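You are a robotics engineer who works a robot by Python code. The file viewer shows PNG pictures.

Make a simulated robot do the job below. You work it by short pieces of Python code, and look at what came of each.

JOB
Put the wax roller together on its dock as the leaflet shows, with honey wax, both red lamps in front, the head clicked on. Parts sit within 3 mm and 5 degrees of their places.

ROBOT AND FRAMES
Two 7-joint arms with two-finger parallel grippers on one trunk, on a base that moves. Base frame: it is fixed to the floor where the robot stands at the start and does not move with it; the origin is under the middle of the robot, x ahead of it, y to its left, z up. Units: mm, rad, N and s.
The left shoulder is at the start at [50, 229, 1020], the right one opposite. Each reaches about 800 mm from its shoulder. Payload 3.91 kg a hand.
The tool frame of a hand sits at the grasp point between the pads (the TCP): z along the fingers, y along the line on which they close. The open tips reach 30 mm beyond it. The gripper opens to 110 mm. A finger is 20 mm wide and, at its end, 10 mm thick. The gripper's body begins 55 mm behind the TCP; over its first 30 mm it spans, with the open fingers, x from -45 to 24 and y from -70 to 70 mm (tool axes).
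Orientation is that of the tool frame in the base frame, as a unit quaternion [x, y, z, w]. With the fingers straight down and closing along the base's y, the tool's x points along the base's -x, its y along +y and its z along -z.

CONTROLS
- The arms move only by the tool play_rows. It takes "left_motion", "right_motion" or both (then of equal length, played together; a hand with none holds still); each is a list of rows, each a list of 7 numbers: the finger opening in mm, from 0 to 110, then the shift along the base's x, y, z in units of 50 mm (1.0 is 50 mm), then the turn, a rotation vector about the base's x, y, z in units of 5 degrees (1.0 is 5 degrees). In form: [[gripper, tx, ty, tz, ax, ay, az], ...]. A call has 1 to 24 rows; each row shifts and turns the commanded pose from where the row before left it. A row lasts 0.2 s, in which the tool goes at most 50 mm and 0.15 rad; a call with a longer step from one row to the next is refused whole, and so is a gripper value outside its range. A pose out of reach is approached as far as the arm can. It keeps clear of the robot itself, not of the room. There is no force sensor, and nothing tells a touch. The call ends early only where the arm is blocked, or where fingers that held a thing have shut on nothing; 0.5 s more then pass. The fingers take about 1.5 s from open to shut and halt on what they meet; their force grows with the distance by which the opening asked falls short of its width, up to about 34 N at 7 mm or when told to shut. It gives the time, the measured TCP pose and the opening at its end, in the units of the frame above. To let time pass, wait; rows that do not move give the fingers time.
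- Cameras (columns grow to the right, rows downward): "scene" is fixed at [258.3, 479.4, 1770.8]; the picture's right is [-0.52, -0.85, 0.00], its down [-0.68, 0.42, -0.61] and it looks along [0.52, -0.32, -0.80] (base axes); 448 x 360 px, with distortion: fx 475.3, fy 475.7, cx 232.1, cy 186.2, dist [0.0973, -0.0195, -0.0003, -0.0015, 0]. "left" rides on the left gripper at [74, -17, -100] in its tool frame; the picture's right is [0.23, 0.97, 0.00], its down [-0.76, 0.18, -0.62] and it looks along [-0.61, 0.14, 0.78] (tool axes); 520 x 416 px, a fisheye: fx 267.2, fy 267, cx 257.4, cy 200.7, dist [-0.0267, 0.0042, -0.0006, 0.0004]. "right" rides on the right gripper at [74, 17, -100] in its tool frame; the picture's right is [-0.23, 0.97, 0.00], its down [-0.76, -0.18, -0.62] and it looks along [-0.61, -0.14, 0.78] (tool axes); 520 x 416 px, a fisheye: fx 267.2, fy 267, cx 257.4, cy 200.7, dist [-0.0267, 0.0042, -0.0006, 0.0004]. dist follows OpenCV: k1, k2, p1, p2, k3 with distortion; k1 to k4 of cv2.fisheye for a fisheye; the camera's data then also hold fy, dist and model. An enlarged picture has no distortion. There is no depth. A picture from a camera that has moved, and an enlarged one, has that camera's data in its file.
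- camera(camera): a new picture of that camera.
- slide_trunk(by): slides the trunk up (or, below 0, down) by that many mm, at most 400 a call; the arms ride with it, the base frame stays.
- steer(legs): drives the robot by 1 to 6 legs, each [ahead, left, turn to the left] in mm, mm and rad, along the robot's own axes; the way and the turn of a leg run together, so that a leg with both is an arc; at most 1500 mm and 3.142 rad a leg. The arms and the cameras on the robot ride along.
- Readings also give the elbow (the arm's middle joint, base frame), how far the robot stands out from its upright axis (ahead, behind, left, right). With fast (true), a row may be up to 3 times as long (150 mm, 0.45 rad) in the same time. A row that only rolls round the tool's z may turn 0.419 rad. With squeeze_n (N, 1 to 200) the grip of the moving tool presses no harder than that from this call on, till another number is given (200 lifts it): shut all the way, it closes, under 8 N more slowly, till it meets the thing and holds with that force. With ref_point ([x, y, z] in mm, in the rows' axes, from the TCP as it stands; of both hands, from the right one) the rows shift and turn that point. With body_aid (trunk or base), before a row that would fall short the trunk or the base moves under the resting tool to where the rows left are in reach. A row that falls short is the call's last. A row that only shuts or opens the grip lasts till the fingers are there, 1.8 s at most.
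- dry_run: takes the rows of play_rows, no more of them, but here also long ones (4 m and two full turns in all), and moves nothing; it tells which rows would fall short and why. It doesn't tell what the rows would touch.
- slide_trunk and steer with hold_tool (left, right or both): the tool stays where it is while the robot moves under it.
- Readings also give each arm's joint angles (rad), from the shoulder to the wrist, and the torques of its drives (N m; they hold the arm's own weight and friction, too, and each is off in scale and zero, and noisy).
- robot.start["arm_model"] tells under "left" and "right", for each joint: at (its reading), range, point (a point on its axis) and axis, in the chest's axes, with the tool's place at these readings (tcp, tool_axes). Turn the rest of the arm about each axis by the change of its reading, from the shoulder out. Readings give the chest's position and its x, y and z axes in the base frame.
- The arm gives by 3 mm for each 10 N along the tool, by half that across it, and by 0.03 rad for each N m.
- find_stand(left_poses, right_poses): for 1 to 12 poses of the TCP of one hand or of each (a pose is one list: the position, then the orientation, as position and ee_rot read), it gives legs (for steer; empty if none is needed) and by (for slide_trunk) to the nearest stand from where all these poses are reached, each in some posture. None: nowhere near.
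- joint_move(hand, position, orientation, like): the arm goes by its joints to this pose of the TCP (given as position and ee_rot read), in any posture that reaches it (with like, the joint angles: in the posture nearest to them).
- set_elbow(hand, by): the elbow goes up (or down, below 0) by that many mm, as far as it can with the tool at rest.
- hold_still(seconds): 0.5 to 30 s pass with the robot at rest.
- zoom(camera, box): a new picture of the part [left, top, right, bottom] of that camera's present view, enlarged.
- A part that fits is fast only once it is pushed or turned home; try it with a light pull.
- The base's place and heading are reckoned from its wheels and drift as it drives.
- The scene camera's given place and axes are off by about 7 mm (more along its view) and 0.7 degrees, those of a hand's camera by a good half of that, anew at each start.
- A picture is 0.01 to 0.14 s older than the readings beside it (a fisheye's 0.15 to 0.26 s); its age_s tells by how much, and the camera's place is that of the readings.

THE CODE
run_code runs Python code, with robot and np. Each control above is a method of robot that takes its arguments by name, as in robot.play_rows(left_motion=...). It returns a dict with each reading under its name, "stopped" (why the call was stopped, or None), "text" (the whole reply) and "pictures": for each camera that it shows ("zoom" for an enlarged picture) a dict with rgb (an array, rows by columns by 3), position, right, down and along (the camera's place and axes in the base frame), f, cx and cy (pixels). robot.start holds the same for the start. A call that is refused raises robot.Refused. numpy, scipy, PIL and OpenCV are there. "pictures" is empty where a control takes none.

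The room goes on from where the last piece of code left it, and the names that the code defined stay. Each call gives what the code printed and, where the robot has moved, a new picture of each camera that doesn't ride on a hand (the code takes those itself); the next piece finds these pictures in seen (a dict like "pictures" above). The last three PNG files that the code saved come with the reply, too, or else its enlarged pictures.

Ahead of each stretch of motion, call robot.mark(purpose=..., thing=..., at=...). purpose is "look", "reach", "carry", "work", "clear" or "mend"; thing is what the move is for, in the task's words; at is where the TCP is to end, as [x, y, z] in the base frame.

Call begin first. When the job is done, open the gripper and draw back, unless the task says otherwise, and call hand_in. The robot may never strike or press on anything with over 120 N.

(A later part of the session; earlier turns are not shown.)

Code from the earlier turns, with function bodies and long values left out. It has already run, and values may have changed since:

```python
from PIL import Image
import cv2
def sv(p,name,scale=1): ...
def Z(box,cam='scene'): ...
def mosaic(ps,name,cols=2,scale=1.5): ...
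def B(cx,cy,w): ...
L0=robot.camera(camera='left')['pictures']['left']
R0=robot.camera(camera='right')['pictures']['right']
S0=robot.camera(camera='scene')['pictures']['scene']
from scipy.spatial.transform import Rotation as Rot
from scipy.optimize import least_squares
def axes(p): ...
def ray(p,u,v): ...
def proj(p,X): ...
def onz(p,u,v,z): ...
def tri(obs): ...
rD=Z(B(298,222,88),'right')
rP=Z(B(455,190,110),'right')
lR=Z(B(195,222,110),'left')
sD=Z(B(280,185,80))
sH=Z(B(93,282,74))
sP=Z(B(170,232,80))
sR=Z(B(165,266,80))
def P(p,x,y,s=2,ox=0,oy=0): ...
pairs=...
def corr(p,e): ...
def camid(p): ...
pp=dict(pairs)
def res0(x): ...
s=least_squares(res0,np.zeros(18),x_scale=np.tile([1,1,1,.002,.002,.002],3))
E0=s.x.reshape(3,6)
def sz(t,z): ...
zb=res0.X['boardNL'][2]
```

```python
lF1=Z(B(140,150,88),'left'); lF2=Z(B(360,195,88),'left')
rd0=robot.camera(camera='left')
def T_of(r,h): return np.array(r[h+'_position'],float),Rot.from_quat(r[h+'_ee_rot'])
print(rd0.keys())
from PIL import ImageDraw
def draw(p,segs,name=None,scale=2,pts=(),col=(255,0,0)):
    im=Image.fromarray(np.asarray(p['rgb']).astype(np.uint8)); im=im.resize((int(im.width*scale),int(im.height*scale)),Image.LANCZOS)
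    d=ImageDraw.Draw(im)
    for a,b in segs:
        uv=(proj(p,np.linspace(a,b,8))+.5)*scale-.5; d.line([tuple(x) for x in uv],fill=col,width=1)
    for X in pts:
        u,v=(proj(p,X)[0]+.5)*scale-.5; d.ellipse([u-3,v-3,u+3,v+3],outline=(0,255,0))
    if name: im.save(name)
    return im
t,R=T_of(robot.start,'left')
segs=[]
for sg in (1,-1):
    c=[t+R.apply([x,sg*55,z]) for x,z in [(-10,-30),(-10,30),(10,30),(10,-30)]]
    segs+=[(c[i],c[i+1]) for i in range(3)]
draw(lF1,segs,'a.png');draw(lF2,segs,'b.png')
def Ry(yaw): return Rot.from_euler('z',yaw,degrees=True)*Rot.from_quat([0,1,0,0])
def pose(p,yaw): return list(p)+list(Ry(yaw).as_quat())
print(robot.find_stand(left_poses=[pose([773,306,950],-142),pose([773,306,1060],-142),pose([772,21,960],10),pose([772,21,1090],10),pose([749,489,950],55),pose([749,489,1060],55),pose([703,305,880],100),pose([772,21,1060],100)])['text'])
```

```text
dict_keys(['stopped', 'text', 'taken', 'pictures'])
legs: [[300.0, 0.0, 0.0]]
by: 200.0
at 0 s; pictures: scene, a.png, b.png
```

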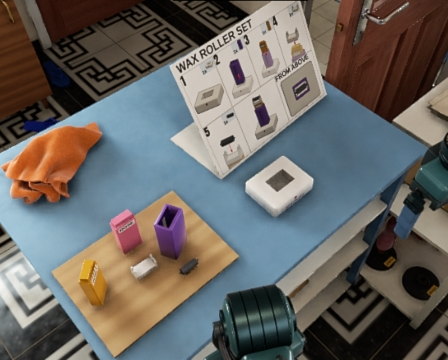

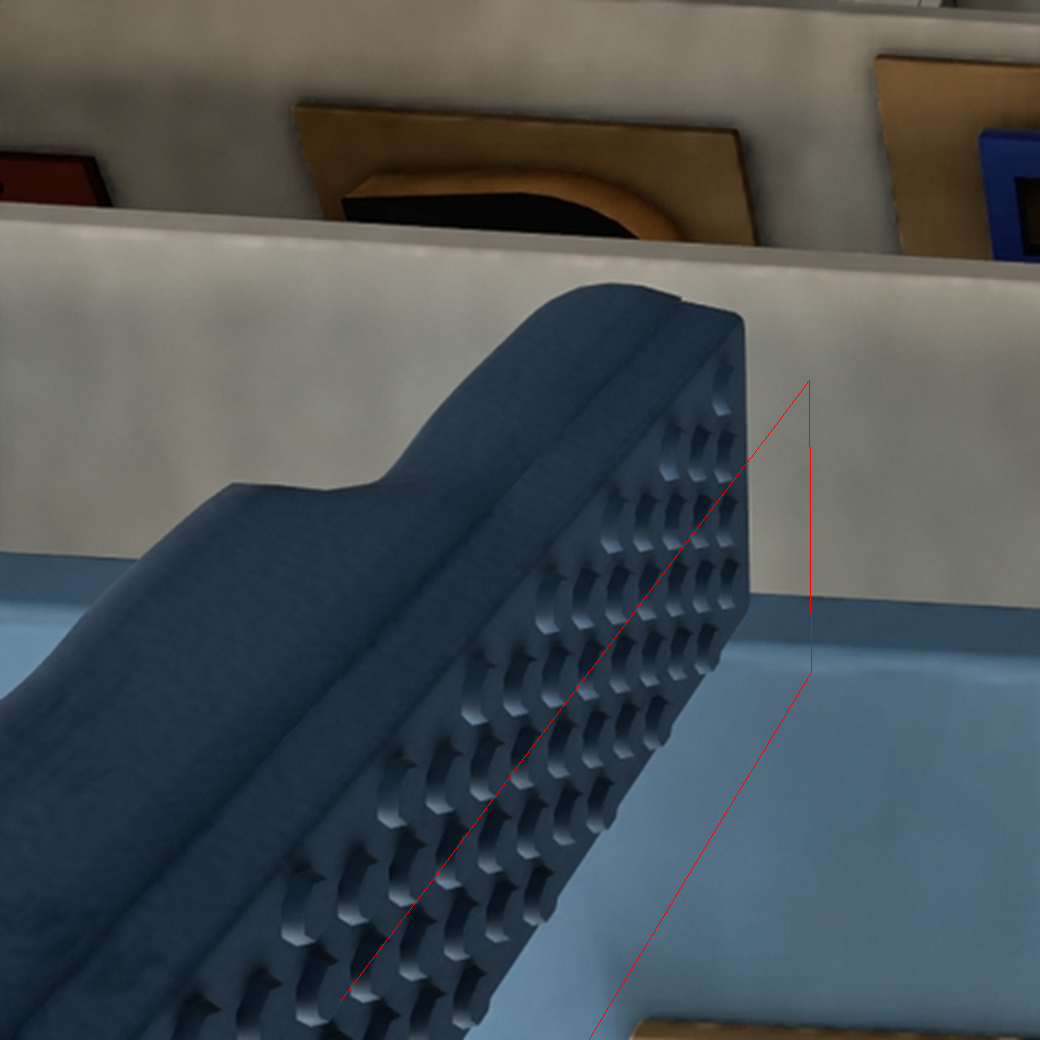

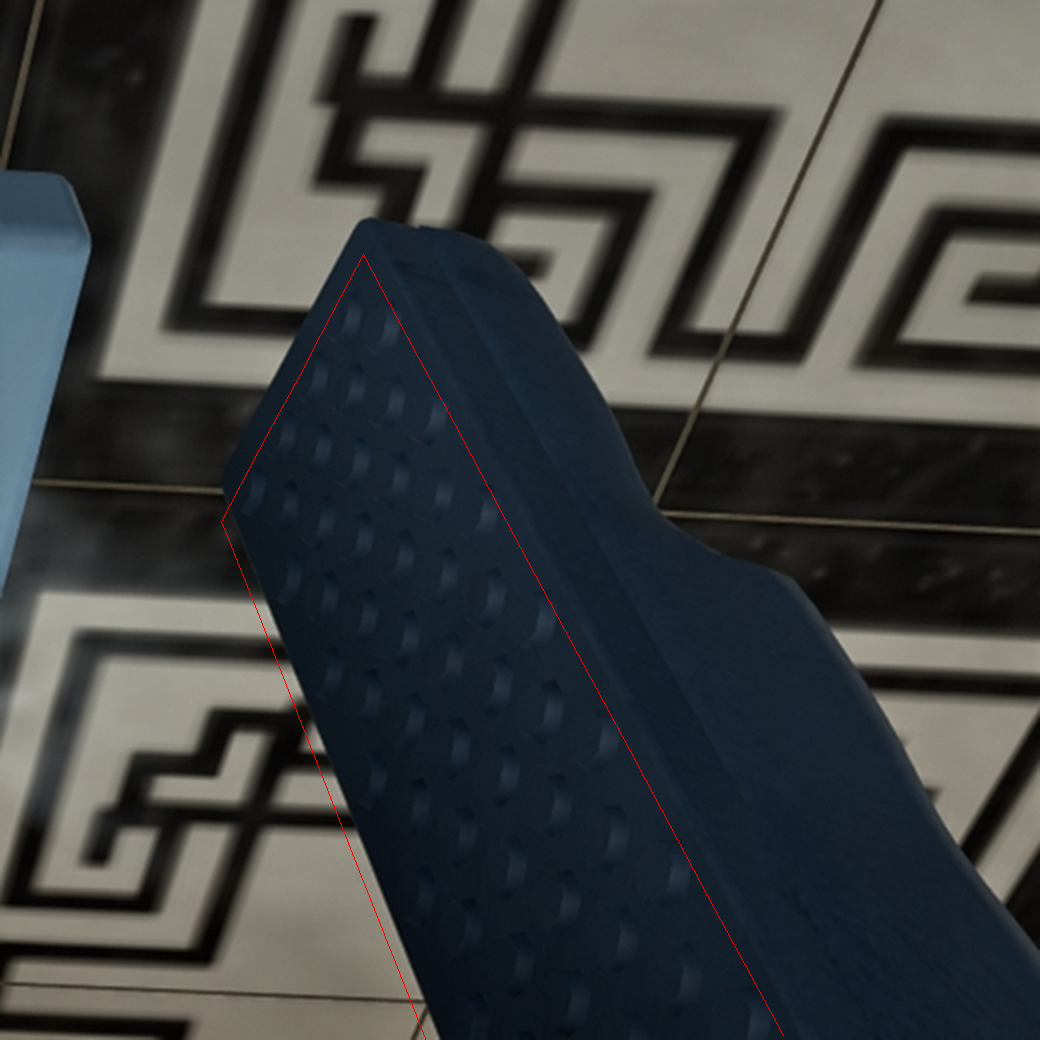

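```python
AM=robot.start['arm_model']
def fk(h,q):
    m=AM[h];R=np.eye(3);t=np.zeros(3);pts=[]
    for i in range(7):
        a=np.array(m['axis'][i]);p=np.array(m['point'][i]);pts.append(R@p+t)
        Ri=Rot.from_rotvec(a/np.linalg.norm(a)*(q[i]-m['at'][i])).as_matrix()
        t=t+R@(p-Ri@p);R=R@Ri
    return R@np.array(m['tcp'])+t,R@np.array(m['tool_axes']).T,pts
def ik(h,p,Rt,q0,chest):
    rg=np.array(AM[h]['range'])
    def f(q):
        t,R,_=fk(h,q); return np.r_[t+chest-p,200*Rot.from_matrix(R@Rt.as_matrix().T).as_rotvec(),1.0*(q-q0)]
    s=least_squares(f,np.clip(q0,rg[:,0]+.021,rg[:,1]-.021),bounds=(rg[:,0]+.02,rg[:,1]-.02)); return s.x,np.linalg.norm(s.fun[:6])
def chain(h,wps,chest):
    q=np.array(AM[h]['at']);t,R,_=fk(h,q);p0=t+chest;y0=0
    for p,y in wps:
        for s_ in np.linspace(0,1,7)[1:]:
            q,e=ik(h,p0+(np.array(p)-p0)*s_,Ry(y0+(y-y0)*s_),q,chest)
        p0=np.array(p,float);y0=y; print(p,y,q,round(e,1),'elbow',(fk(h,q)[2][3]+chest).round())
W=[([773,306,1060],-142),([773,306,950],-142),([772,21,1020],10),([772,21,960],10),([749,489,1060],55),([749,489,950],55),([772,21,1090],10),([735,385,880],0),([703,305,880],100),([772,21,1060],100)]
for ch in ([250,0,1020],[250,0,1120]):
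    print(ch); chain('left',W,np.array(ch,float))
print(robot.find_stand(left_poses=[pose(*w) for w in W])['text'])
print(rd0['taken'])
```

```text
[250, 0, 1020]
[773, 306, 1060] -142 [-0.82  2.49  1.01  1.16  2.12 -1.75 -2.08] 0.0 elbow [ 495.  403. 1187.]
[773, 306, 950] -142 [-0.94  2.39  0.95  1.39  2.04 -1.51 -2.  ] 0.0 elbow [ 499.  429. 1151.]
[772, 21, 1020] 10 [-1.13  2.55  1.51  1.65  1.93 -1.38  1.25] 100.0 elbow [ 543.  387. 1133.]
[772, 21, 960] 10 [-1.13  2.55  1.37  1.71  1.91 -1.25  1.25] 95.4 elbow [ 544.  387. 1130.]
[749, 489, 1060] 55 [-0.97  2.24  1.3   0.89  1.72 -1.96  0.93] 0.0 elbow [ 474.  461. 1132.]
[749, 489, 950] 55 [-1.13  2.08  1.27  1.16  1.73 -1.74  1.03] 0.0 elbow [ 453.  491. 1086.]
[772, 21, 1090] 10 [-1.05  2.55  1.57  1.59  1.99 -1.46  1.23] 112.5 elbow [ 533.  386. 1152.]
[735, 385, 880] 0 [-1.13  2.08  1.12  1.55  1.78 -1.51  0.43] 0.0 elbow [ 454.  491. 1083.]
[703, 305, 880] 100 [-1.04  2.14  1.04  1.79  1.83 -1.44  2.44] 0.0 elbow [ 462.  481. 1103.]
[772, 21, 1060] 100 [-1.11  2.55  1.57  1.62  1.95 -1.44  2.81] 106.5 elbow [ 540.  386. 1140.]
[250, 0, 1120]
[773, 306, 1060] -142 [-0.92  2.4   0.93  1.38  2.06 -1.52 -2.01] 0.0 elbow [ 497.  426. 1256.]
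[773, 306, 950] -142 [-1.08  2.37  0.87  1.47  1.96 -1.28 -1.96] 0.0 elbow [ 512.  434. 1218.]
[772, 21, 1020] 10 [-1.13  2.55  1.27  1.75  1.9  -1.16  1.26] 96.1 elbow [ 544.  387. 1228.]
[772, 21, 960] 10 [-1.13  2.55  1.13  1.8   1.87 -1.    1.27] 103.0 elbow [ 545.  388. 1226.]
[749, 489, 1060] 55 [-0.96  2.12  1.01  1.14  1.86 -1.68  1.01] 0.0 elbow [ 451.  484. 1213.]
[749, 489, 950] 55 [-1.13  2.06  0.95  1.24  1.84 -1.43  1.04] 0.0 elbow [ 451.  494. 1178.]
[772, 21, 1090] 10 [-1.13  2.55  1.44  1.68  1.92 -1.32  1.25] 96.9 elbow [ 543.  387. 1231.]
[735, 385, 880] 0 [-1.13  2.16  0.77  1.55  1.85 -1.16  0.41] 0.0 elbow [ 473.  478. 1186.]
[703, 305, 880] 100 [-1.    2.3   0.62  1.79  1.87 -1.02  2.43] 0.0 elbow [ 490.  453. 1222.]
[772, 21, 1060] 100 [-1.13  2.55  1.37  1.71  1.91 -1.25  2.82] 95.5 elbow [ 544.  387. 1230.]
legs: [[300.0, 0.0, 0.0]]
by: 200.0
at 0 s; pictures: scene
```

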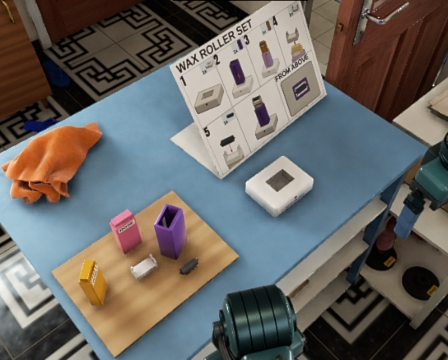

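```python
def chain2(h,wps,bx,by,bh,tz,verbose=False):
    Rb=Rot.from_euler('z',bh,degrees=True);c=np.array([bx,by,1020+tz],float)
    q=np.array(AM[h]['at']);t,R,_=fk(h,q);p0=t;y0=0;rg=np.array(AM[h]['range']);worst=0;mm=9;dm=0
    for p,y in wps:
        pl=Rb.inv().apply(np.array(p)-c);yl=y-bh
        for s_ in np.linspace(0,1,4)[1:]:
            q,e=ik(h,p0+(pl-p0)*s_,Ry(y0+(yl-y0)*s_),q,np.zeros(3))
        p0=pl;y0=yl;worst=max(worst,e);mm=min(mm,np.min(np.minimum(q-rg[:,0],rg[:,1]-q)));dm=max(dm,np.linalg.norm(pl+[0,0,190]-[50,229,0]))
        if verbose: print(p,y,q,round(e,1),'elbow',(Rb.apply(fk(h,q)[2][3])+c).round())
    return round(worst,1),round(mm,2),round(dm)
for st in [(200,-50,-25,50),(200,-100,-25,50),(220,-60,-20,50),(240,-100,-15,50),(200,-30,-30,0),(200,-30,-35,0),(220,-50,-30,0),(230,-60,-25,0),(180,0,-35,0)]:
    print(st,chain2('left',W,*st),'gap',603-(.985*st[0]+.174*st[1])-295)
segs=[]
for z in (50,300):
    c=[[295*np.cos(a),295*np.sin(a),z] for a in np.linspace(-1.5,1.5,20)]; segs+=[(c[i],c[i+1]) for i in range(19)]
    c=[[0,295,z],[295,295,z],[295,-295,z],[0,-295,z]]; segs+=[(c[i],c[i+1]) for i in range(3)]
draw(L0,segs,'a.png',1.5);draw(R0,segs,'b.png',1.5)
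```

```text
(200, -50, -25, 50) (np.float64(0.0), np.float64(0.02), 568) gap 119.69999999999999
(200, -100, -25, 50) (np.float64(0.0), np.float64(0.02), 600) gap 128.39999999999998
(220, -60, -20, 50) (np.float64(0.0), np.float64(0.02), 564) gap 101.74000000000001
(240, -100, -15, 50) (np.float64(0.0), np.float64(0.02), 582) gap 89.0
(200, -30, -30, 0) (np.float64(0.0), np.float64(0.02), 570) gap 116.22000000000003
(200, -30, -35, 0) (np.float64(0.0), np.float64(0.02), 570) gap 116.22000000000003
(220, -50, -30, 0) (np.float64(0.0), np.float64(0.02), 570) gap 100.0
(230, -60, -25, 0) (np.float64(0.1), np.float64(0.02), 571) gap 91.88999999999999
(180, 0, -35, 0) (np.float64(0.0), np.float64(0.02), 565) gap 130.7
at 0 s; pictures: a.png, b.png
```

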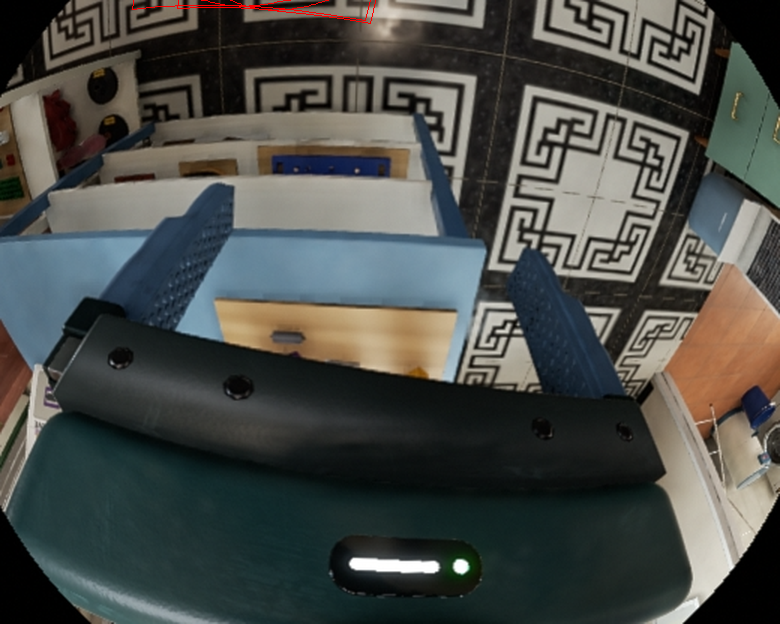

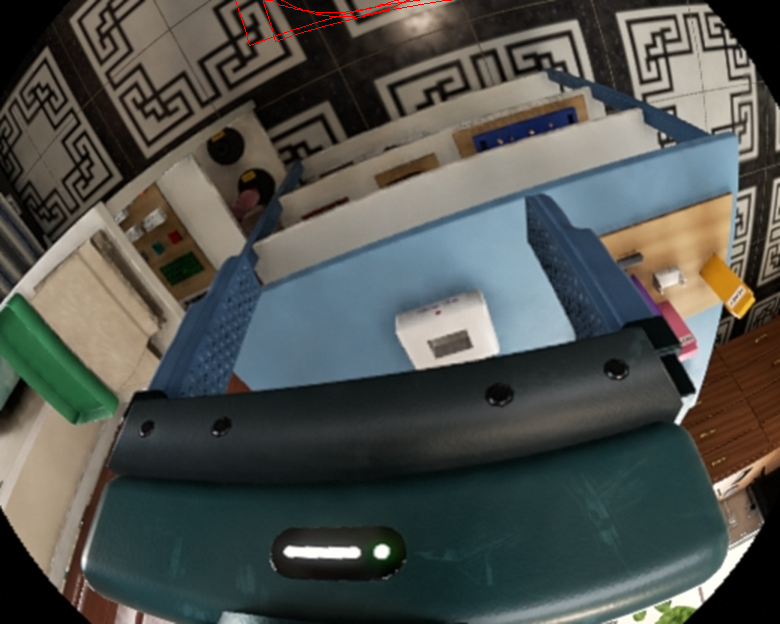

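```python
def ik(h,p,Rt,q0,chest):
    rg=np.array(AM[h]['range'])
    def f(q):
        t,R,_=fk(h,q); m=np.minimum(q-rg[:,0],rg[:,1]-q)
        return np.r_[t+chest-p,200*Rot.from_matrix(R@Rt.as_matrix().T).as_rotvec(),1.0*(q-q0),8*np.maximum(0,0.25-m)]
    s=least_squares(f,np.clip(q0,rg[:,0]+.021,rg[:,1]-.021),bounds=(rg[:,0]+.02,rg[:,1]-.02)); return s.x,np.linalg.norm(s.fun[:6])
for st in [(205,-30,-33,0),(215,-50,-27,0)]:
    print(st,chain2('left',W,*st,verbose=True))
    Rb=Rot.from_euler('z',st[2],degrees=True);c=np.array([st[0],st[1],0])
    q=dict(R0);q['position']=Rb.apply(R0['position'])+c
    for k in ('right','down','along'): q[k]=Rb.apply(R0[k])
    print('right cam',q['position'],2*proj(q,[[772,21,886],[772,21,975],[772,21,1020]]),'R tcp',Rb.apply([443,5,1182])+c,'L tcp',Rb.apply([394,364,1131])+c)
```

```text
[773, 306, 1060] -142 [ 0.31  2.15 -0.25  1.39  2.1  -1.76 -2.19] 0.0 elbow [ 488.  373. 1182.]
[773, 306, 950] -142 [ 0.46  2.06 -0.56  1.61  2.01 -1.51 -2.12] 0.0 elbow [ 485.  393. 1150.]
[772, 21, 1020] 10 [-0.44  2.35  0.51  1.58  2.26 -1.51  1.11] 0.0 elbow [ 582.  254. 1216.]
[772, 21, 960] 10 [-0.52  2.29  0.49  1.68  2.17 -1.38  1.17] 0.0 elbow [ 595.  260. 1195.]
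[749, 489, 1060] 55 [ 0.36  2.18 -0.63  0.9   2.14 -1.77  0.63] 0.0 elbow [ 478.  378. 1181.]
[749, 489, 950] 55 [ 0.56  2.12 -0.95  1.17  2.11 -1.5   0.72] 0.0 elbow [ 462.  401. 1152.]
[772, 21, 1090] 10 [-0.46  2.36  0.7   1.41  2.25 -1.74  1.1 ] 0.0 elbow [ 583.  247. 1218.]
[735, 385, 880] 0 [ 0.63  2.16 -1.03  1.65  2.03 -1.26  0.13] 0.0 elbow [ 447.  405. 1153.]
[703, 305, 880] 100 [ 0.39  2.33 -0.9   1.95  2.16 -1.04  2.05] 0.0 elbow [ 445.  369. 1211.]
[772, 21, 1060] 100 [-0.45  2.35  0.62  1.49  2.25 -1.64  2.68] 0.0 elbow [ 582.  252. 1216.]
(205, -30, -33, 0) (np.float64(0.0), np.float64(0.2), 566)
right cam [ 525.8 -211.5 1283.4] [[ 908.54  115.31]
 [ 975.26  142.44]
 [1015.35  161.44]] R tcp [ 579.25 -267.08 1182.  ] L tcp [ 733.68   60.69 1131.  ]
[773, 306, 1060] -142 [ 0.11  2.12 -0.03  1.35  2.09 -1.76 -2.21] 0.0 elbow [ 486.  366. 1182.]
[773, 306, 950] -142 [ 0.25  1.98 -0.29  1.56  1.96 -1.55 -2.13] 0.0 elbow [ 485.  392. 1138.]
[772, 21, 1020] 10 [-0.59  2.36  0.72  1.55  2.2  -1.56  1.12] 0.0 elbow [ 583.  255. 1202.]
[772, 21, 960] 10 [-0.69  2.29  0.73  1.65  2.1  -1.45  1.18] 0.0 elbow [ 597.  264. 1177.]
[749, 489, 1060] 55 [ 0.14  2.13 -0.4   0.83  2.13 -1.78  0.6 ] 0.0 elbow [ 482.  371. 1178.]
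[749, 489, 950] 55 [ 0.37  2.04 -0.71  1.11  2.09 -1.52  0.71] 0.0 elbow [ 463.  398. 1146.]
[772, 21, 1090] 10 [-0.6   2.39  0.89  1.38  2.2  -1.77  1.1 ] 0.0 elbow [ 583.  244. 1209.]
[735, 385, 880] 0 [ 0.51  2.06 -0.84  1.61  2.   -1.3   0.13] 0.0 elbow [ 444.  405. 1143.]
[703, 305, 880] 100 [ 0.21  2.32 -0.74  1.91  2.23 -1.01  2.  ] 0.0 elbow [ 447.  354. 1220.]
[772, 21, 1060] 100 [-0.6   2.37  0.84  1.46  2.19 -1.69  2.69] 0.0 elbow [ 584.  251. 1203.]
(215, -50, -27, 0) (np.float64(0.0), np.float64(0.17), 574)
right cam [ 553.02 -196.98 1283.4 ] [[879.19 132.28]
 [944.13 161.87]
 [983.75 182.58]] R tcp [ 611.99 -246.66 1182.  ] L tcp [ 731.31   95.45 1131.  ]
at 0 s; pictures: none, as the robot has not moved
```

```python
print('cart corner',onz(R0,170,70,100),onz(R0,5,200,850))
robot.mark(purpose='reach',thing='wax roller parts and dock',at=[731,95,1131])
cur=robot.steer(legs=[[224,0,-0.47]]); print(cur['text'])
L1=robot.camera(camera='left')['pictures']['left']; R1=robot.camera(camera='right')['pictures']['right']
sv(L1,'l.png',2);sv(R1,'r.png',2)
```

```text
cart corner [ 467.88 -403.19  100.  ] [ 520.5 -832.8  850. ]
clock: 2.0
left_position: [727.6, 106.0, 1131.7]
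left_ee_rot: [0.224, 0.975, 0.0, 0.0]
left_opening: 110.1
left_joint angles: [-0.23, 2.337, 0.581, 1.485, 2.316, -1.824, 0.335]
left_joint torques: [8.72, 6.76, 5.06, -3.51, -0.06, -0.01, -0.03]
left_elbow: [512.8, 299.6, 1230.6]
right_position: [614.9, -240.0, 1182.5]
right_ee_rot: [0.225, 0.974, 0.0, 0.0]
right_opening: 109.8
right_joint angles: [2.344, -0.028, -1.667, 0.796, -0.904, 2.011, -2.203]
right_joint torques: [13.9, 3.41, 2.43, -3.38, -0.06, 0.04, -0.05]
right_elbow: [369.7, -348.4, 1235.6]
trunk travel left (down, up): [-240.0, 263.0]
robot x, y, heading: [213.9, -50.5, -0.456]
stands out: [491.0, 295.0, 516.0, 295.0]
chest position: [214.3, -49.1, 1018.8]
chest axes: [[0.8988, -0.4383, -0.0004], [0.4383, 0.8988, 0.0001], [0.0003, -0.0002, 1.0]]
at 2 s; pictures: scene, l.png, r.png
```

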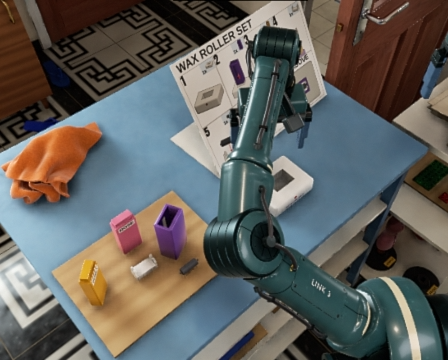

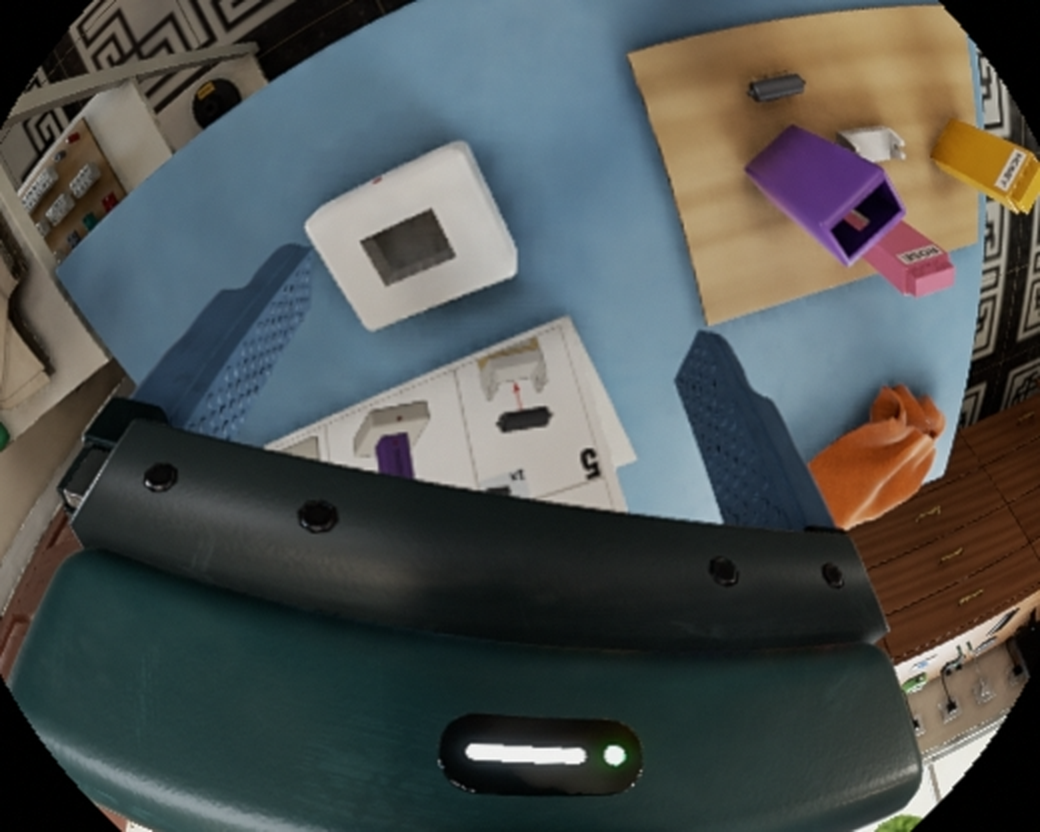

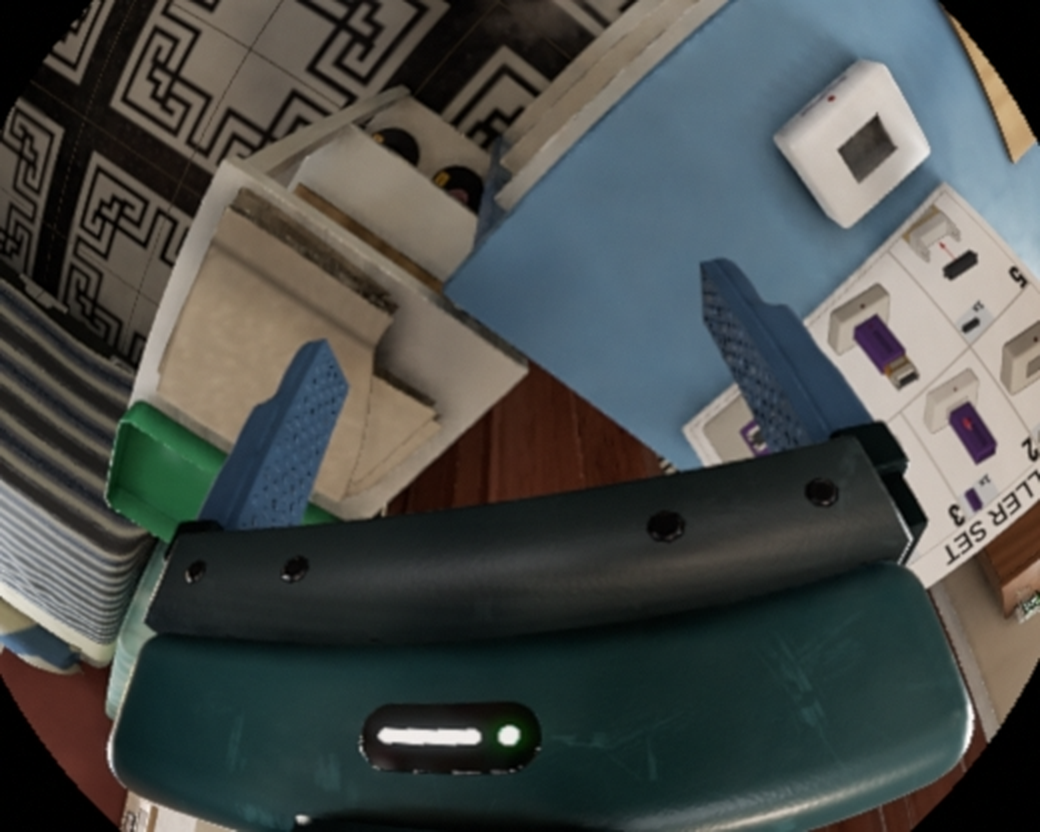

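```python
def Sq(cx,cy,w,W_=520,H_=416):
    cx=min(max(cx,w/2),W_-w/2);cy=min(max(cy,w/2),H_-w/2)
    return [float(cx-w/2),float(cy-w/2),float(cx+w/2),float(cy+w/2)]
cur1=cur
l1D=Z(Sq(203,117,80),'left'); l1P=Z(Sq(413,95,90),'left'); r1D=Z(Sq(430,70,55),'right')
l1R=Z(Sq(388,44,50),'left'); l1Hd=Z(Sq(436,72,50),'left'); l1Ho=Z(Sq(490,84,60),'left')
sv(l1D,'a.png',2);sv(l1P,'b.png',2);sv(r1D,'c.png',2)
for p in (l1D,l1P,r1D): print(p['f'],p['cx'],p['cy'],p['position'])
```

```text
1427.1 587.1 755.7 [ 651.   123.4 1231.4]
754.1 -340.1 676.5 [ 651.   123.4 1231.4]
1021.9 -665.3 965.2 [ 554.5 -191.2 1282.6]
at 2 s; pictures: a.png, b.png, c.png
```

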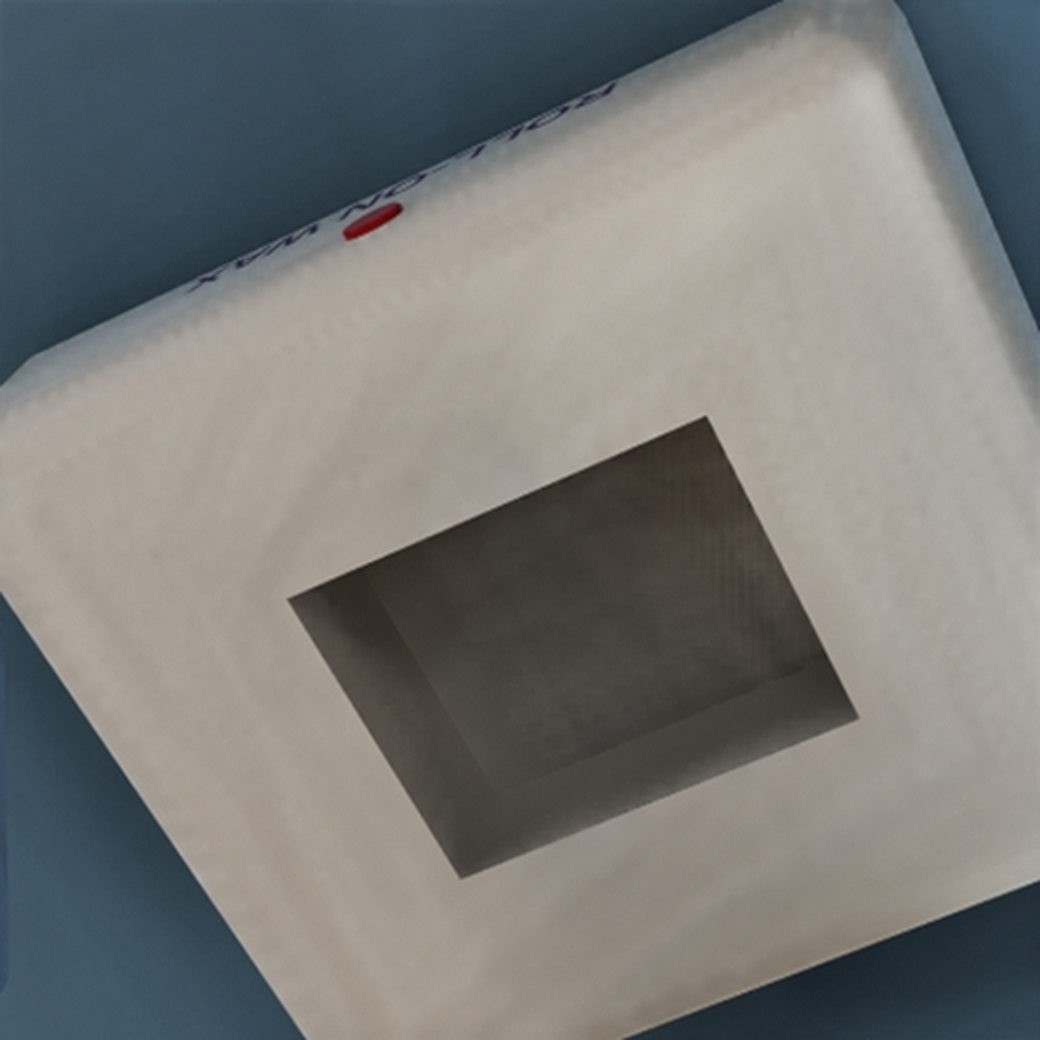

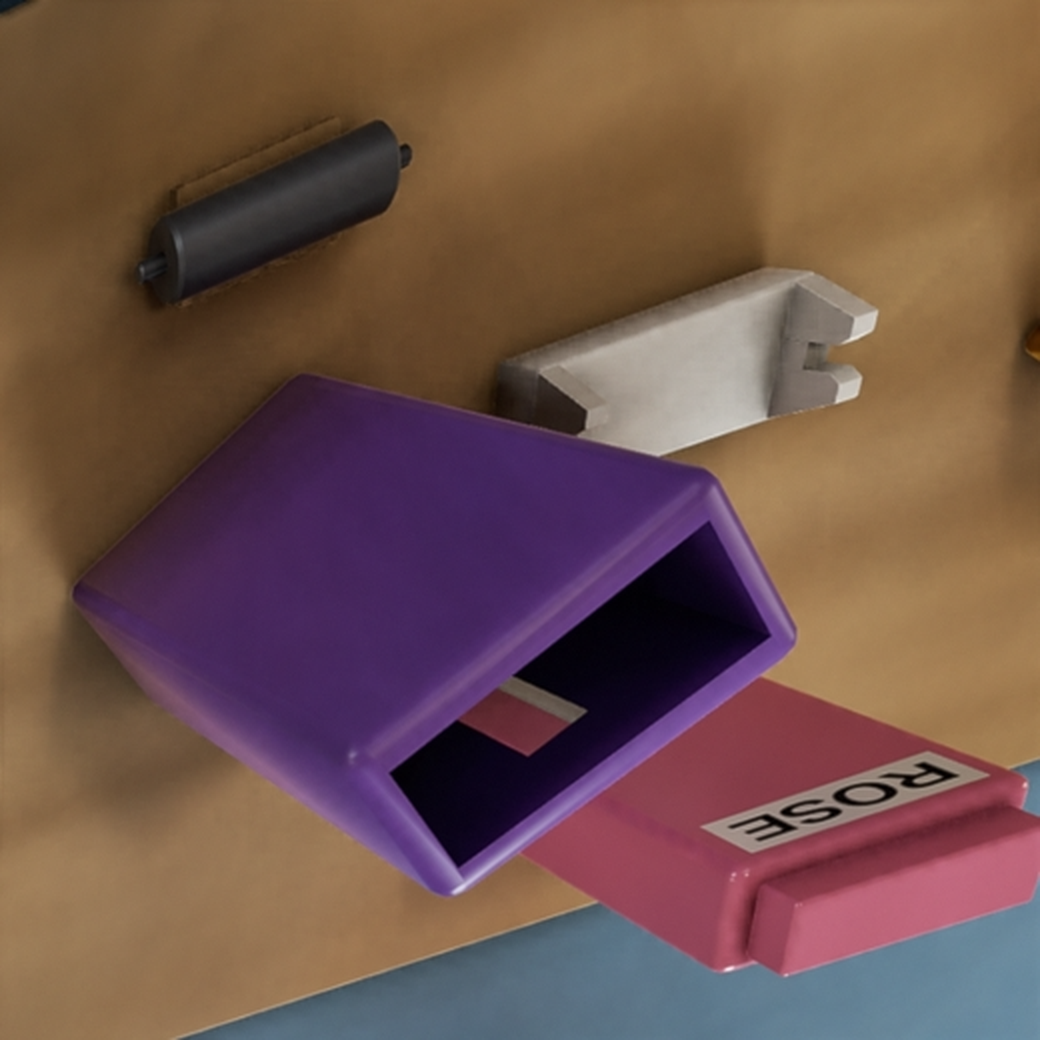

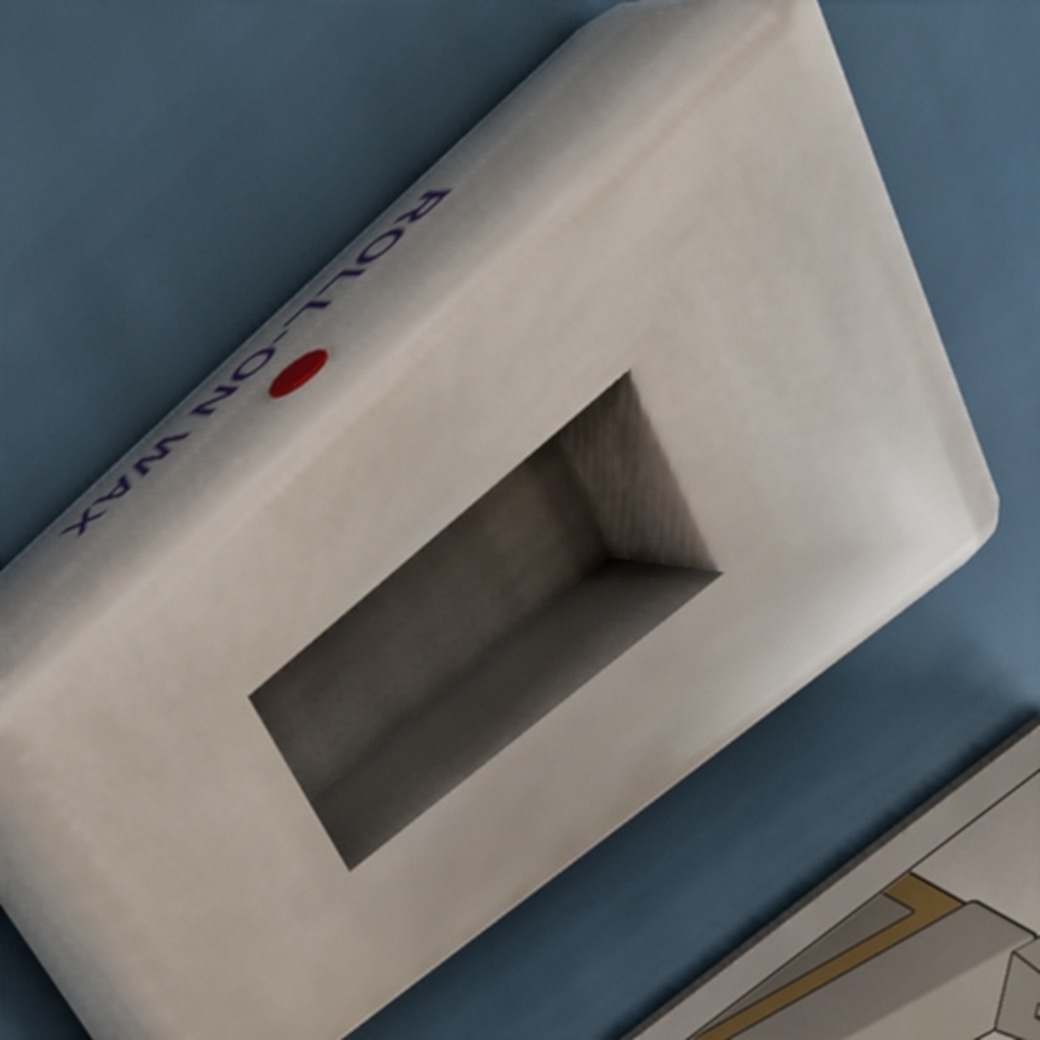

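```python
OBS={}  # name -> list of (cam, stop, pic,u,v,sigma_mm)
def add(name,cam,stop,t,sig=0.3): OBS.setdefault(name,[]).append((cam,stop,t[0],t[1],t[2],sig))
for k,v in pp.items():
    for t in v: add(k,camid(t[0]),0,t,1.5 if k.startswith(('tab','board')) else (0.7 if k.startswith(('pin','hb','htop','FRbot')) else 0.35))
for k,xy in dict(NR=(287,600),NL=(707,415),FL=(860,718),FR=(462,880),lamp=(373,221)).items(): add(k,1,1,P(l1D,*xy),0.2)
for k,xy in dict(NR=(247,696),NL=(630,369),FL=(724,573),FR=(350,871),lamp=(298,374)).items(): add(k,2,1,P(r1D,*xy),0.2)
for k,a,b in [('m0',(222,741),(771,636)),('m1',(325,773),(709,519)),('m2',(409,612),(388,772)),('m3',(315,581),(458,868))]:
    add(k,0,0,P(sP,*a,1.5,0,537),0.35);add(k,1,1,P(l1P,*b),0.2)
add('pinR',1,1,P(l1P,143,271),0.5);add('pinL',1,1,P(l1P,407,155),0.5)
add('boardNR',1,1,P(L1,629,53),1.5)
RC={'left':Rot.from_matrix(Rot.from_quat(cur1['left_ee_rot']).as_matrix().T@axes(L1).T)}
print(RC['left'].as_matrix().round(4), Rot.from_quat(robot.start['left_ee_rot']).as_matrix().T@axes(L0).T)
PC=np.array([74.4,-17.3,-100.2])
def toolcam(p):
    q=dict(p);q['position']=PC;q['right'],q['down'],q['along']=RC['left'].as_matrix().T;return q
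def toolpose(p):
    R=Rot.from_matrix(axes(p).T)*RC['left'].inv(); return np.array(p['position'])-R.apply(PC),R
FING=[(P(lF1,744,312),[10,-55,30]),(P(lF1,750,610),[-10,-55,30]),(P(lF2,367,213),[10,55,30]),(P(lF2,221,484),[-10,55,30])]
def camray(p,u,v):
    o,d=ray(p,u,v);return axes(p)@d
LEVEL=[['FL','FR','NR','NL'],['m0','m1','m2','m3'],['pinL','pinR'],['h1','h3'],['h2','h4']]
def BA(verbose=True):
    global E,X,SE
    stops=sorted({(o[0],o[1]) for v in OBS.values() for o in v if o[0]>0})
    pre={k:[(o[0],o[1],np.array(o[2]['position']),axes(o[2]),camray(o[2],o[3],o[4]),o[5]) for o in v] for k,v in OBS.items() if len(v)>1}
    fr=[(camray(*t),np.array(x,float)) for t,x in FING]; A0=RC['left'].as_matrix()
    def res(x):
        E=x[:18].reshape(3,6);od=x[18:21];fz=x[21:23];S=dict(zip(stops,x[23:].reshape(-1,6)))
        RE=[Rot.from_rotvec(e[3:]).as_matrix() for e in E];RS={k:Rot.from_rotvec(e[3:]).as_matrix() for k,e in S.items()};RO=Rot.from_rotvec([0,0,od[2]]).as_matrix()
        r=[];X={};err={}
        for k,v in pre.items():
            A=np.zeros((3,3));b=np.zeros(3);L=[]
            for cam,st,o,Ax,dc,sg in v:
                o=o+Ax.T@E[cam,:3];d=Ax.T@(RE[cam]@dc)
                if cam>0: o=o+S[cam,st][:3];d=RS[cam,st]@d
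                if st==0 or cam==0: o=RO@o+[od[0],od[1],0];d=RO@d
                d=d/np.linalg.norm(d);M=(np.eye(3)-np.outer(d,d))/sg;A+=M/sg;b+=M@o/sg;L.append((M,o,sg))
            X[k]=np.linalg.solve(A,b);err[k]=[]
            for M,o,sg in L: e=M@(X[k]-o);r+=list(e);err[k].append(np.linalg.norm(e)*sg)
        for g in LEVEL:
            zs=np.array([X[k][2] for k in g if k in X]); r+=list((zs-zs.mean())/0.3)
        for dc,xx in fr:
            o=PC+A0@E[1,:3];d=A0@(RE[1]@dc);d/=np.linalg.norm(d);r+=list((np.eye(3)-np.outer(d,d))@(xx+[np.sign(xx[0])*fz[1],0,fz[0]]-o)/0.25)
        r+=[fz[0]/0.7,fz[1]/0.5]
        r+=list(E[0,:3]/np.array([5,5,8]))+list(E[0,3:]/0.008)+list(od/np.array([4,4,.01]))
        for i in (1,2): r+=list(E[i,:3]/3)+list(E[i,3:]/0.005)
        for e in S.values(): r+=list(e[:3]/0.4)+list(e[3:]/0.0012)
        res.X=X;res.err=err;res.S=S
        return np.array(r)
    n=23+6*len(stops)
    s=least_squares(res,np.zeros(n),x_scale=np.r_[np.tile([1,1,1,.002,.002,.002],3),1,1,.002,1,1,np.tile([1,1,1,.002,.002,.002],len(stops))]);res(s.x)
    E=s.x[:18].reshape(3,6);X=res.X;SE=res.S;BA.od=s.x[18:21]
    print('cost',s.cost,'\n',np.c_[E[:,:3],np.degrees(E[:,3:])],'odo',s.x[18:20],np.degrees(s.x[20]),'fing',s.x[21:23])
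    if verbose:
        for k,e in SE.items(): print(k,e[:3],np.degrees(e[3:]))
        for k in X: print(k,X[k],np.array(res.err[k]))
BA()
def rect(ks):
    p=np.array([X[k] for k in ks]);a=(p[1]-p[0]+p[2]-p[3])/2;b=(p[3]-p[0]+p[2]-p[1])/2
    print('centre',p.mean(0),'sides',np.linalg.norm(a).round(2),np.linalg.norm(b).round(2),'angles',np.degrees(np.arctan2(a[1],a[0])).round(2),np.degrees(np.arctan2(b[1],b[0])).round(2));return p.mean(0)
rect(['NR','FR','FL','NL']);rect(['m2','m3','m0','m1'])
```

```text
[[ 0.23 -0.76 -0.61]
 [ 0.97  0.18  0.14]
 [-0.   -0.62  0.78]] [[ 0.23 -0.76 -0.61]
 [ 0.97  0.18  0.14]
 [ 0.   -0.62  0.78]]
cost 26.977439908294997 
 [[ 4.05  2.75 -5.74 -0.41  0.01  0.33]
 [ 1.63  1.96  4.97 -0.15  0.3  -0.35]
 [ 1.37 -0.65 -2.27  0.15 -0.04 -0.3 ]] odo [-0.79  0.09] -0.22376617200151153 fing [-0.07 -0.29]
(1, 0) [-0.05  0.13 -0.07] [0.04 0.03 0.  ]
(1, 1) [ 0.03 -0.18  0.05] [-0.04 -0.02 -0.01]
(2, 0) [ 0.07 -0.12 -0.07] [-0.05 -0.01 -0.02]
(2, 1) [-0.02  0.18  0.1 ] [0.04 0.   0.03]
FL [793.05  52.59 879.93] [0.18 0.17 0.06 0.09]
FR [803.4   -5.54 879.85] [0.22 0.12 0.1  0.03]
NR [762.94 -12.82 879.7 ] [0.19 0.21 0.06 0.13]
NL [752.73  45.32 879.53] [0.24 0.33 0.08 0.11]
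lamp [726.06  10.72 866.61] [0.19 0.15 0.05 0.04]
FRbot [802.4   -5.41 854.81] [0.17 0.17]
h1 [730.28 492.52 946.27] [0.55 0.55]
h2 [729.96 492.35 932.73] [0.02 0.02]
h3 [760.73 470.63 946.12] [0.21 0.21]
h4 [760.63 470.85 932.27] [0.38 0.38]
hb [763.1  469.45 847.99] [0.24 0.24]
htop [772.91 486.57 960.31] [0.06 0.06]
htop2 [740.41 508.95 960.31] [0.21 0.21]
pinR [710.98 282.24 854.19] [0.25 0.24 0.02]
pinL [702.74 330.88 853.69] [0.42 0.31 0.78 0.32]
boardNR [674.96 200.39 844.88] [0.71 0.42 0.99]
boardNL [620.82 513.84 844.02] [1.31 1.08 1.71]
tabNL [527.49 515.87 835.59] [1.16 1.16]
m0 [765.76 337.89 968.51] [0.31 0.1 ]
m1 [744.82 321.55 969.5 ] [0.19 0.06]
m2 [775.53 282.78 968.08] [0.05 0.02]
m3 [795.56 298.04 968.65] [0.17 0.05]
centre [778.03  19.89 879.75] sides 41.04 59.04 angles 10.21 100.03
centre [770.41 310.06 968.69] sides 25.88 49.61 angles 37.64 127.58
at 2 s; pictures: none, as the robot has not moved
```

```python
from scipy.interpolate import PchipInterpolator
CMD={'p':None,'R':None,'g':110.}
CMD['p'],CMD['R']=toolpose(L1)
def bez_path(pts,rad):
    pts=[np.array(p,float) for p in pts];out=[pts[0]]
    for i in range(1,len(pts)-1):
        a,b,c=pts[i-1],pts[i],pts[i+1];la=np.linalg.norm(b-a);lc=np.linalg.norm(c-b)
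        r=rad[i-1] if hasattr(rad,'__len__') else rad
        ra=min(r,la*(0.5 if i>1 else 1));rc=min(r,lc*(0.5 if i<len(pts)-2 else 1))
        s=b+(a-b)/la*ra;e=b+(c-b)/lc*rc
        out+=[(1-t)**2*s+2*t*(1-t)*b+t*t*e for t in np.linspace(0,1,12)]
    out.append(pts[-1]);out=np.array(out)
    d=np.r_[0,np.cumsum(np.linalg.norm(np.diff(out,axis=0),axis=1)+1e-9)]
    return (lambda s:np.array([np.interp(s*d[-1],d,out[:,k]) for k in range(3)])),d[-1]
def prof(n,ramp=2):
    v=np.array([min(1,(i+.7)/(ramp+.7),(n-i-.3)/(ramp+.7)) for i in range(n)]);return np.r_[0,np.cumsum(v)]/v.sum()
def plan(pts,Rt=None,g=None,n=None,rad=30,vmax=40,rot=(0,1),gr=(0,1)):
    if Rt is None: Rt=CMD['R']
    if g is None: g=CMD['g']
    f,Ln=bez_path([CMD['p']]+list(pts),rad);rv=(Rt*CMD['R'].inv()).as_rotvec()
    for m in ([n] if n else range(1,25)):
        s=prof(m);Pn=np.array([f(x) for x in s]);sr=np.clip((s-rot[0])/(rot[1]-rot[0]),0,1);sg=np.clip((s-gr[0])/(gr[1]-gr[0]),0,1)
        if np.linalg.norm(np.diff(Pn,axis=0),axis=1).max()<=vmax and np.diff(sr).max()*np.linalg.norm(rv)<=0.147: break
    rows=[[float(CMD['g']+(g-CMD['g'])*sg[i+1])]+[float(x) for x in (Pn[i+1]-Pn[i])/50]+[float(x) for x in np.degrees(rv*(sr[i+1]-sr[i]))/5] for i in range(m)]
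    return rows,Pn[-1],Rt,g
def show(r):
    p,R=T_of(r,'left');e=np.degrees((R*CMD['R'].inv()).as_rotvec())
    print('t',r['clock'],'stopped',r['stopped'],'pos',p,'err',p-CMD['p'],'rot err',e,'open',r['left_opening'],'\n q',r['left_joint angles'],'tau',r['left_joint torques'],'chest',r['chest position'])
def go(pts,Rt=None,g=None,dry=False,squeeze=None,**kw):
    global cur
    rows,p,R,g=plan(pts,Rt,g,**kw)
    if dry: print(len(rows),robot.dry_run(left_motion=rows)['text']);return
    ex={} if squeeze is None else {'squeeze_n':squeeze}
    cur=robot.play_rows(left_motion=rows,**ex);CMD.update(p=p,R=R,g=g);show(cur);return cur
go([[770.4,310.1,1075],[770.4,310.1,1020]],Ry(-142.4),80,rad=60,rot=(0,.95),dry=True)
print(CMD['p'],CMD['R'].as_quat())
```

```text
17 every row is in reach
[ 725.49  106.49 1131.2 ] [0.22 0.97 0.   0.  ]
at 2 s; pictures: scene
```

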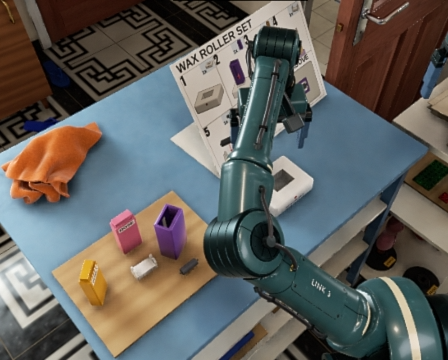

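```python
robot.mark(purpose='reach',thing='purple heater',at=[770,310,955])
go([[770.4,310.1,1075],[770.4,310.1,1020]],Ry(-142.4),80,rad=60,rot=(0,.95))
def cam(c='left'): return robot.camera(camera=c)['pictures'][c]
L2=cam();sv(L2,'l.png',2);print(toolpose(L2)[0])
```

```text
t 6.4 stopped None pos [ 773.3  310.2 1019.2] err [ 2.9  0.1 -0.8] rot err [-0.11 -0.04 -0.04] open 79.0 
 q [0.113, 1.955, 0.052, 1.428, 1.934, -1.784, -2.149] tau [6.74, 11.86, 6.19, -1.5, -0.15, -0.05, -0.01] chest [214.6, -49.2, 1018.9]
[ 771.92  310.17 1019.02]
at 6 s; pictures: scene, l.png
```

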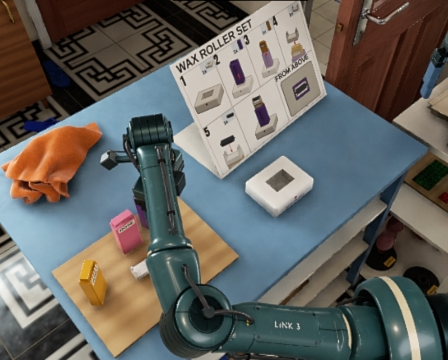

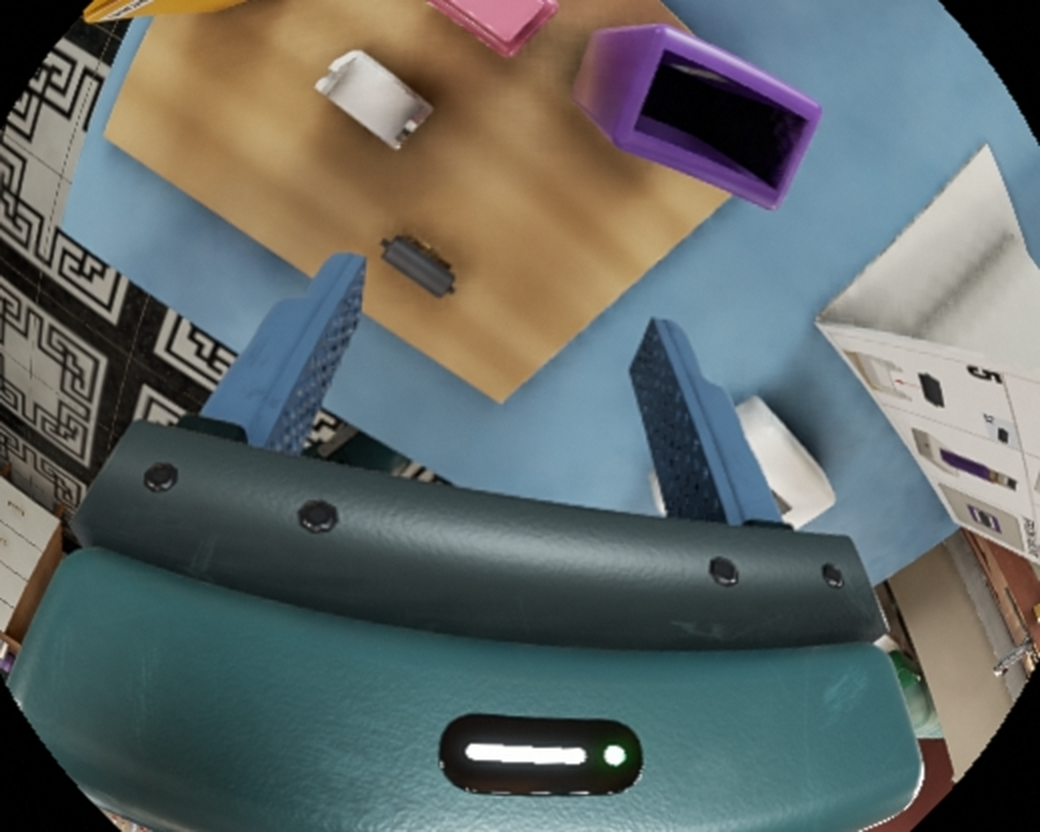

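```python
L2b=cam();R2=cam('right');S2=cam('scene')
print({k:v for k,v in L2b.items() if k!='rgb'}); print(cur['text'])
def armsegs(r,h='left'):
    A=np.array(r['chest axes']).T;c=np.array(r['chest position']);t,R,pts=fk(h,r[h+'_joint angles']);pts=[A@p+c for p in pts+[t]]
    return [(pts[i],pts[i+1]) for i in range(len(pts)-1)],pts
sg,pts=armsegs(cur)
draw(S2,sg,'s.png',2.5,pts=pts+[X[k] for k in X])
draw(corr(L2b,E[1]),[],'l.png',2,pts=[X[k] for k in X])
draw(corr(R2,E[2]),[],'r.png',2,pts=[X[k] for k in ['FL','FR','NL','NR']])
```

```text
{'position': array([ 820.4,  369.4, 1119.1]), 'right': array([ 0.77, -0.63,  0.  ]), 'down': array([-0.5 , -0.6 ,  0.62]), 'along': array([-0.39, -0.48, -0.78]), 'f': 267.2, 'cx': 257.4, 'cy': 200.7, 'fy': 267.0, 'dist': array([-0.03,  0.  , -0.  ,  0.  ]), 'model': 'fisheye', 'age_s': 0.25}
clock: 6.4
left_position: [773.3, 310.2, 1019.2]
left_ee_rot: [0.947, 0.322, 0.0, 0.001]
left_opening: 79.0
left_joint angles: [0.113, 1.955, 0.052, 1.428, 1.934, -1.784, -2.149]
left_joint torques: [6.74, 11.86, 6.19, -1.5, -0.15, -0.05, -0.01]
left_elbow: [490.7, 390.4, 1138.2]
right_position: [615.1, -240.2, 1182.7]
right_ee_rot: [0.225, 0.974, 0.0, 0.0]
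right_opening: 109.8
right_joint angles: [2.344, -0.028, -1.667, 0.796, -0.904, 2.011, -2.203]
right_joint torques: [14.08, 3.4, 2.42, -3.79, -0.12, 0.09, 0.05]
right_elbow: [369.7, -348.4, 1235.6]
left joints allow a turn about the tool's z of: [0.873, -5.585]
trunk travel left (down, up): [-240.0, 263.0]
robot x, y, heading: [211.5, -51.9, -0.454]
stands out: [490.0, 295.0, 666.0, 295.0]
chest position: [214.6, -49.2, 1018.9]
chest axes: [[0.8987, -0.4386, 0.0001], [0.4386, 0.8987, 0.0], [0.0, 0.0, 1.0]]
at 6 s; pictures: s.png, l.png, r.png
```

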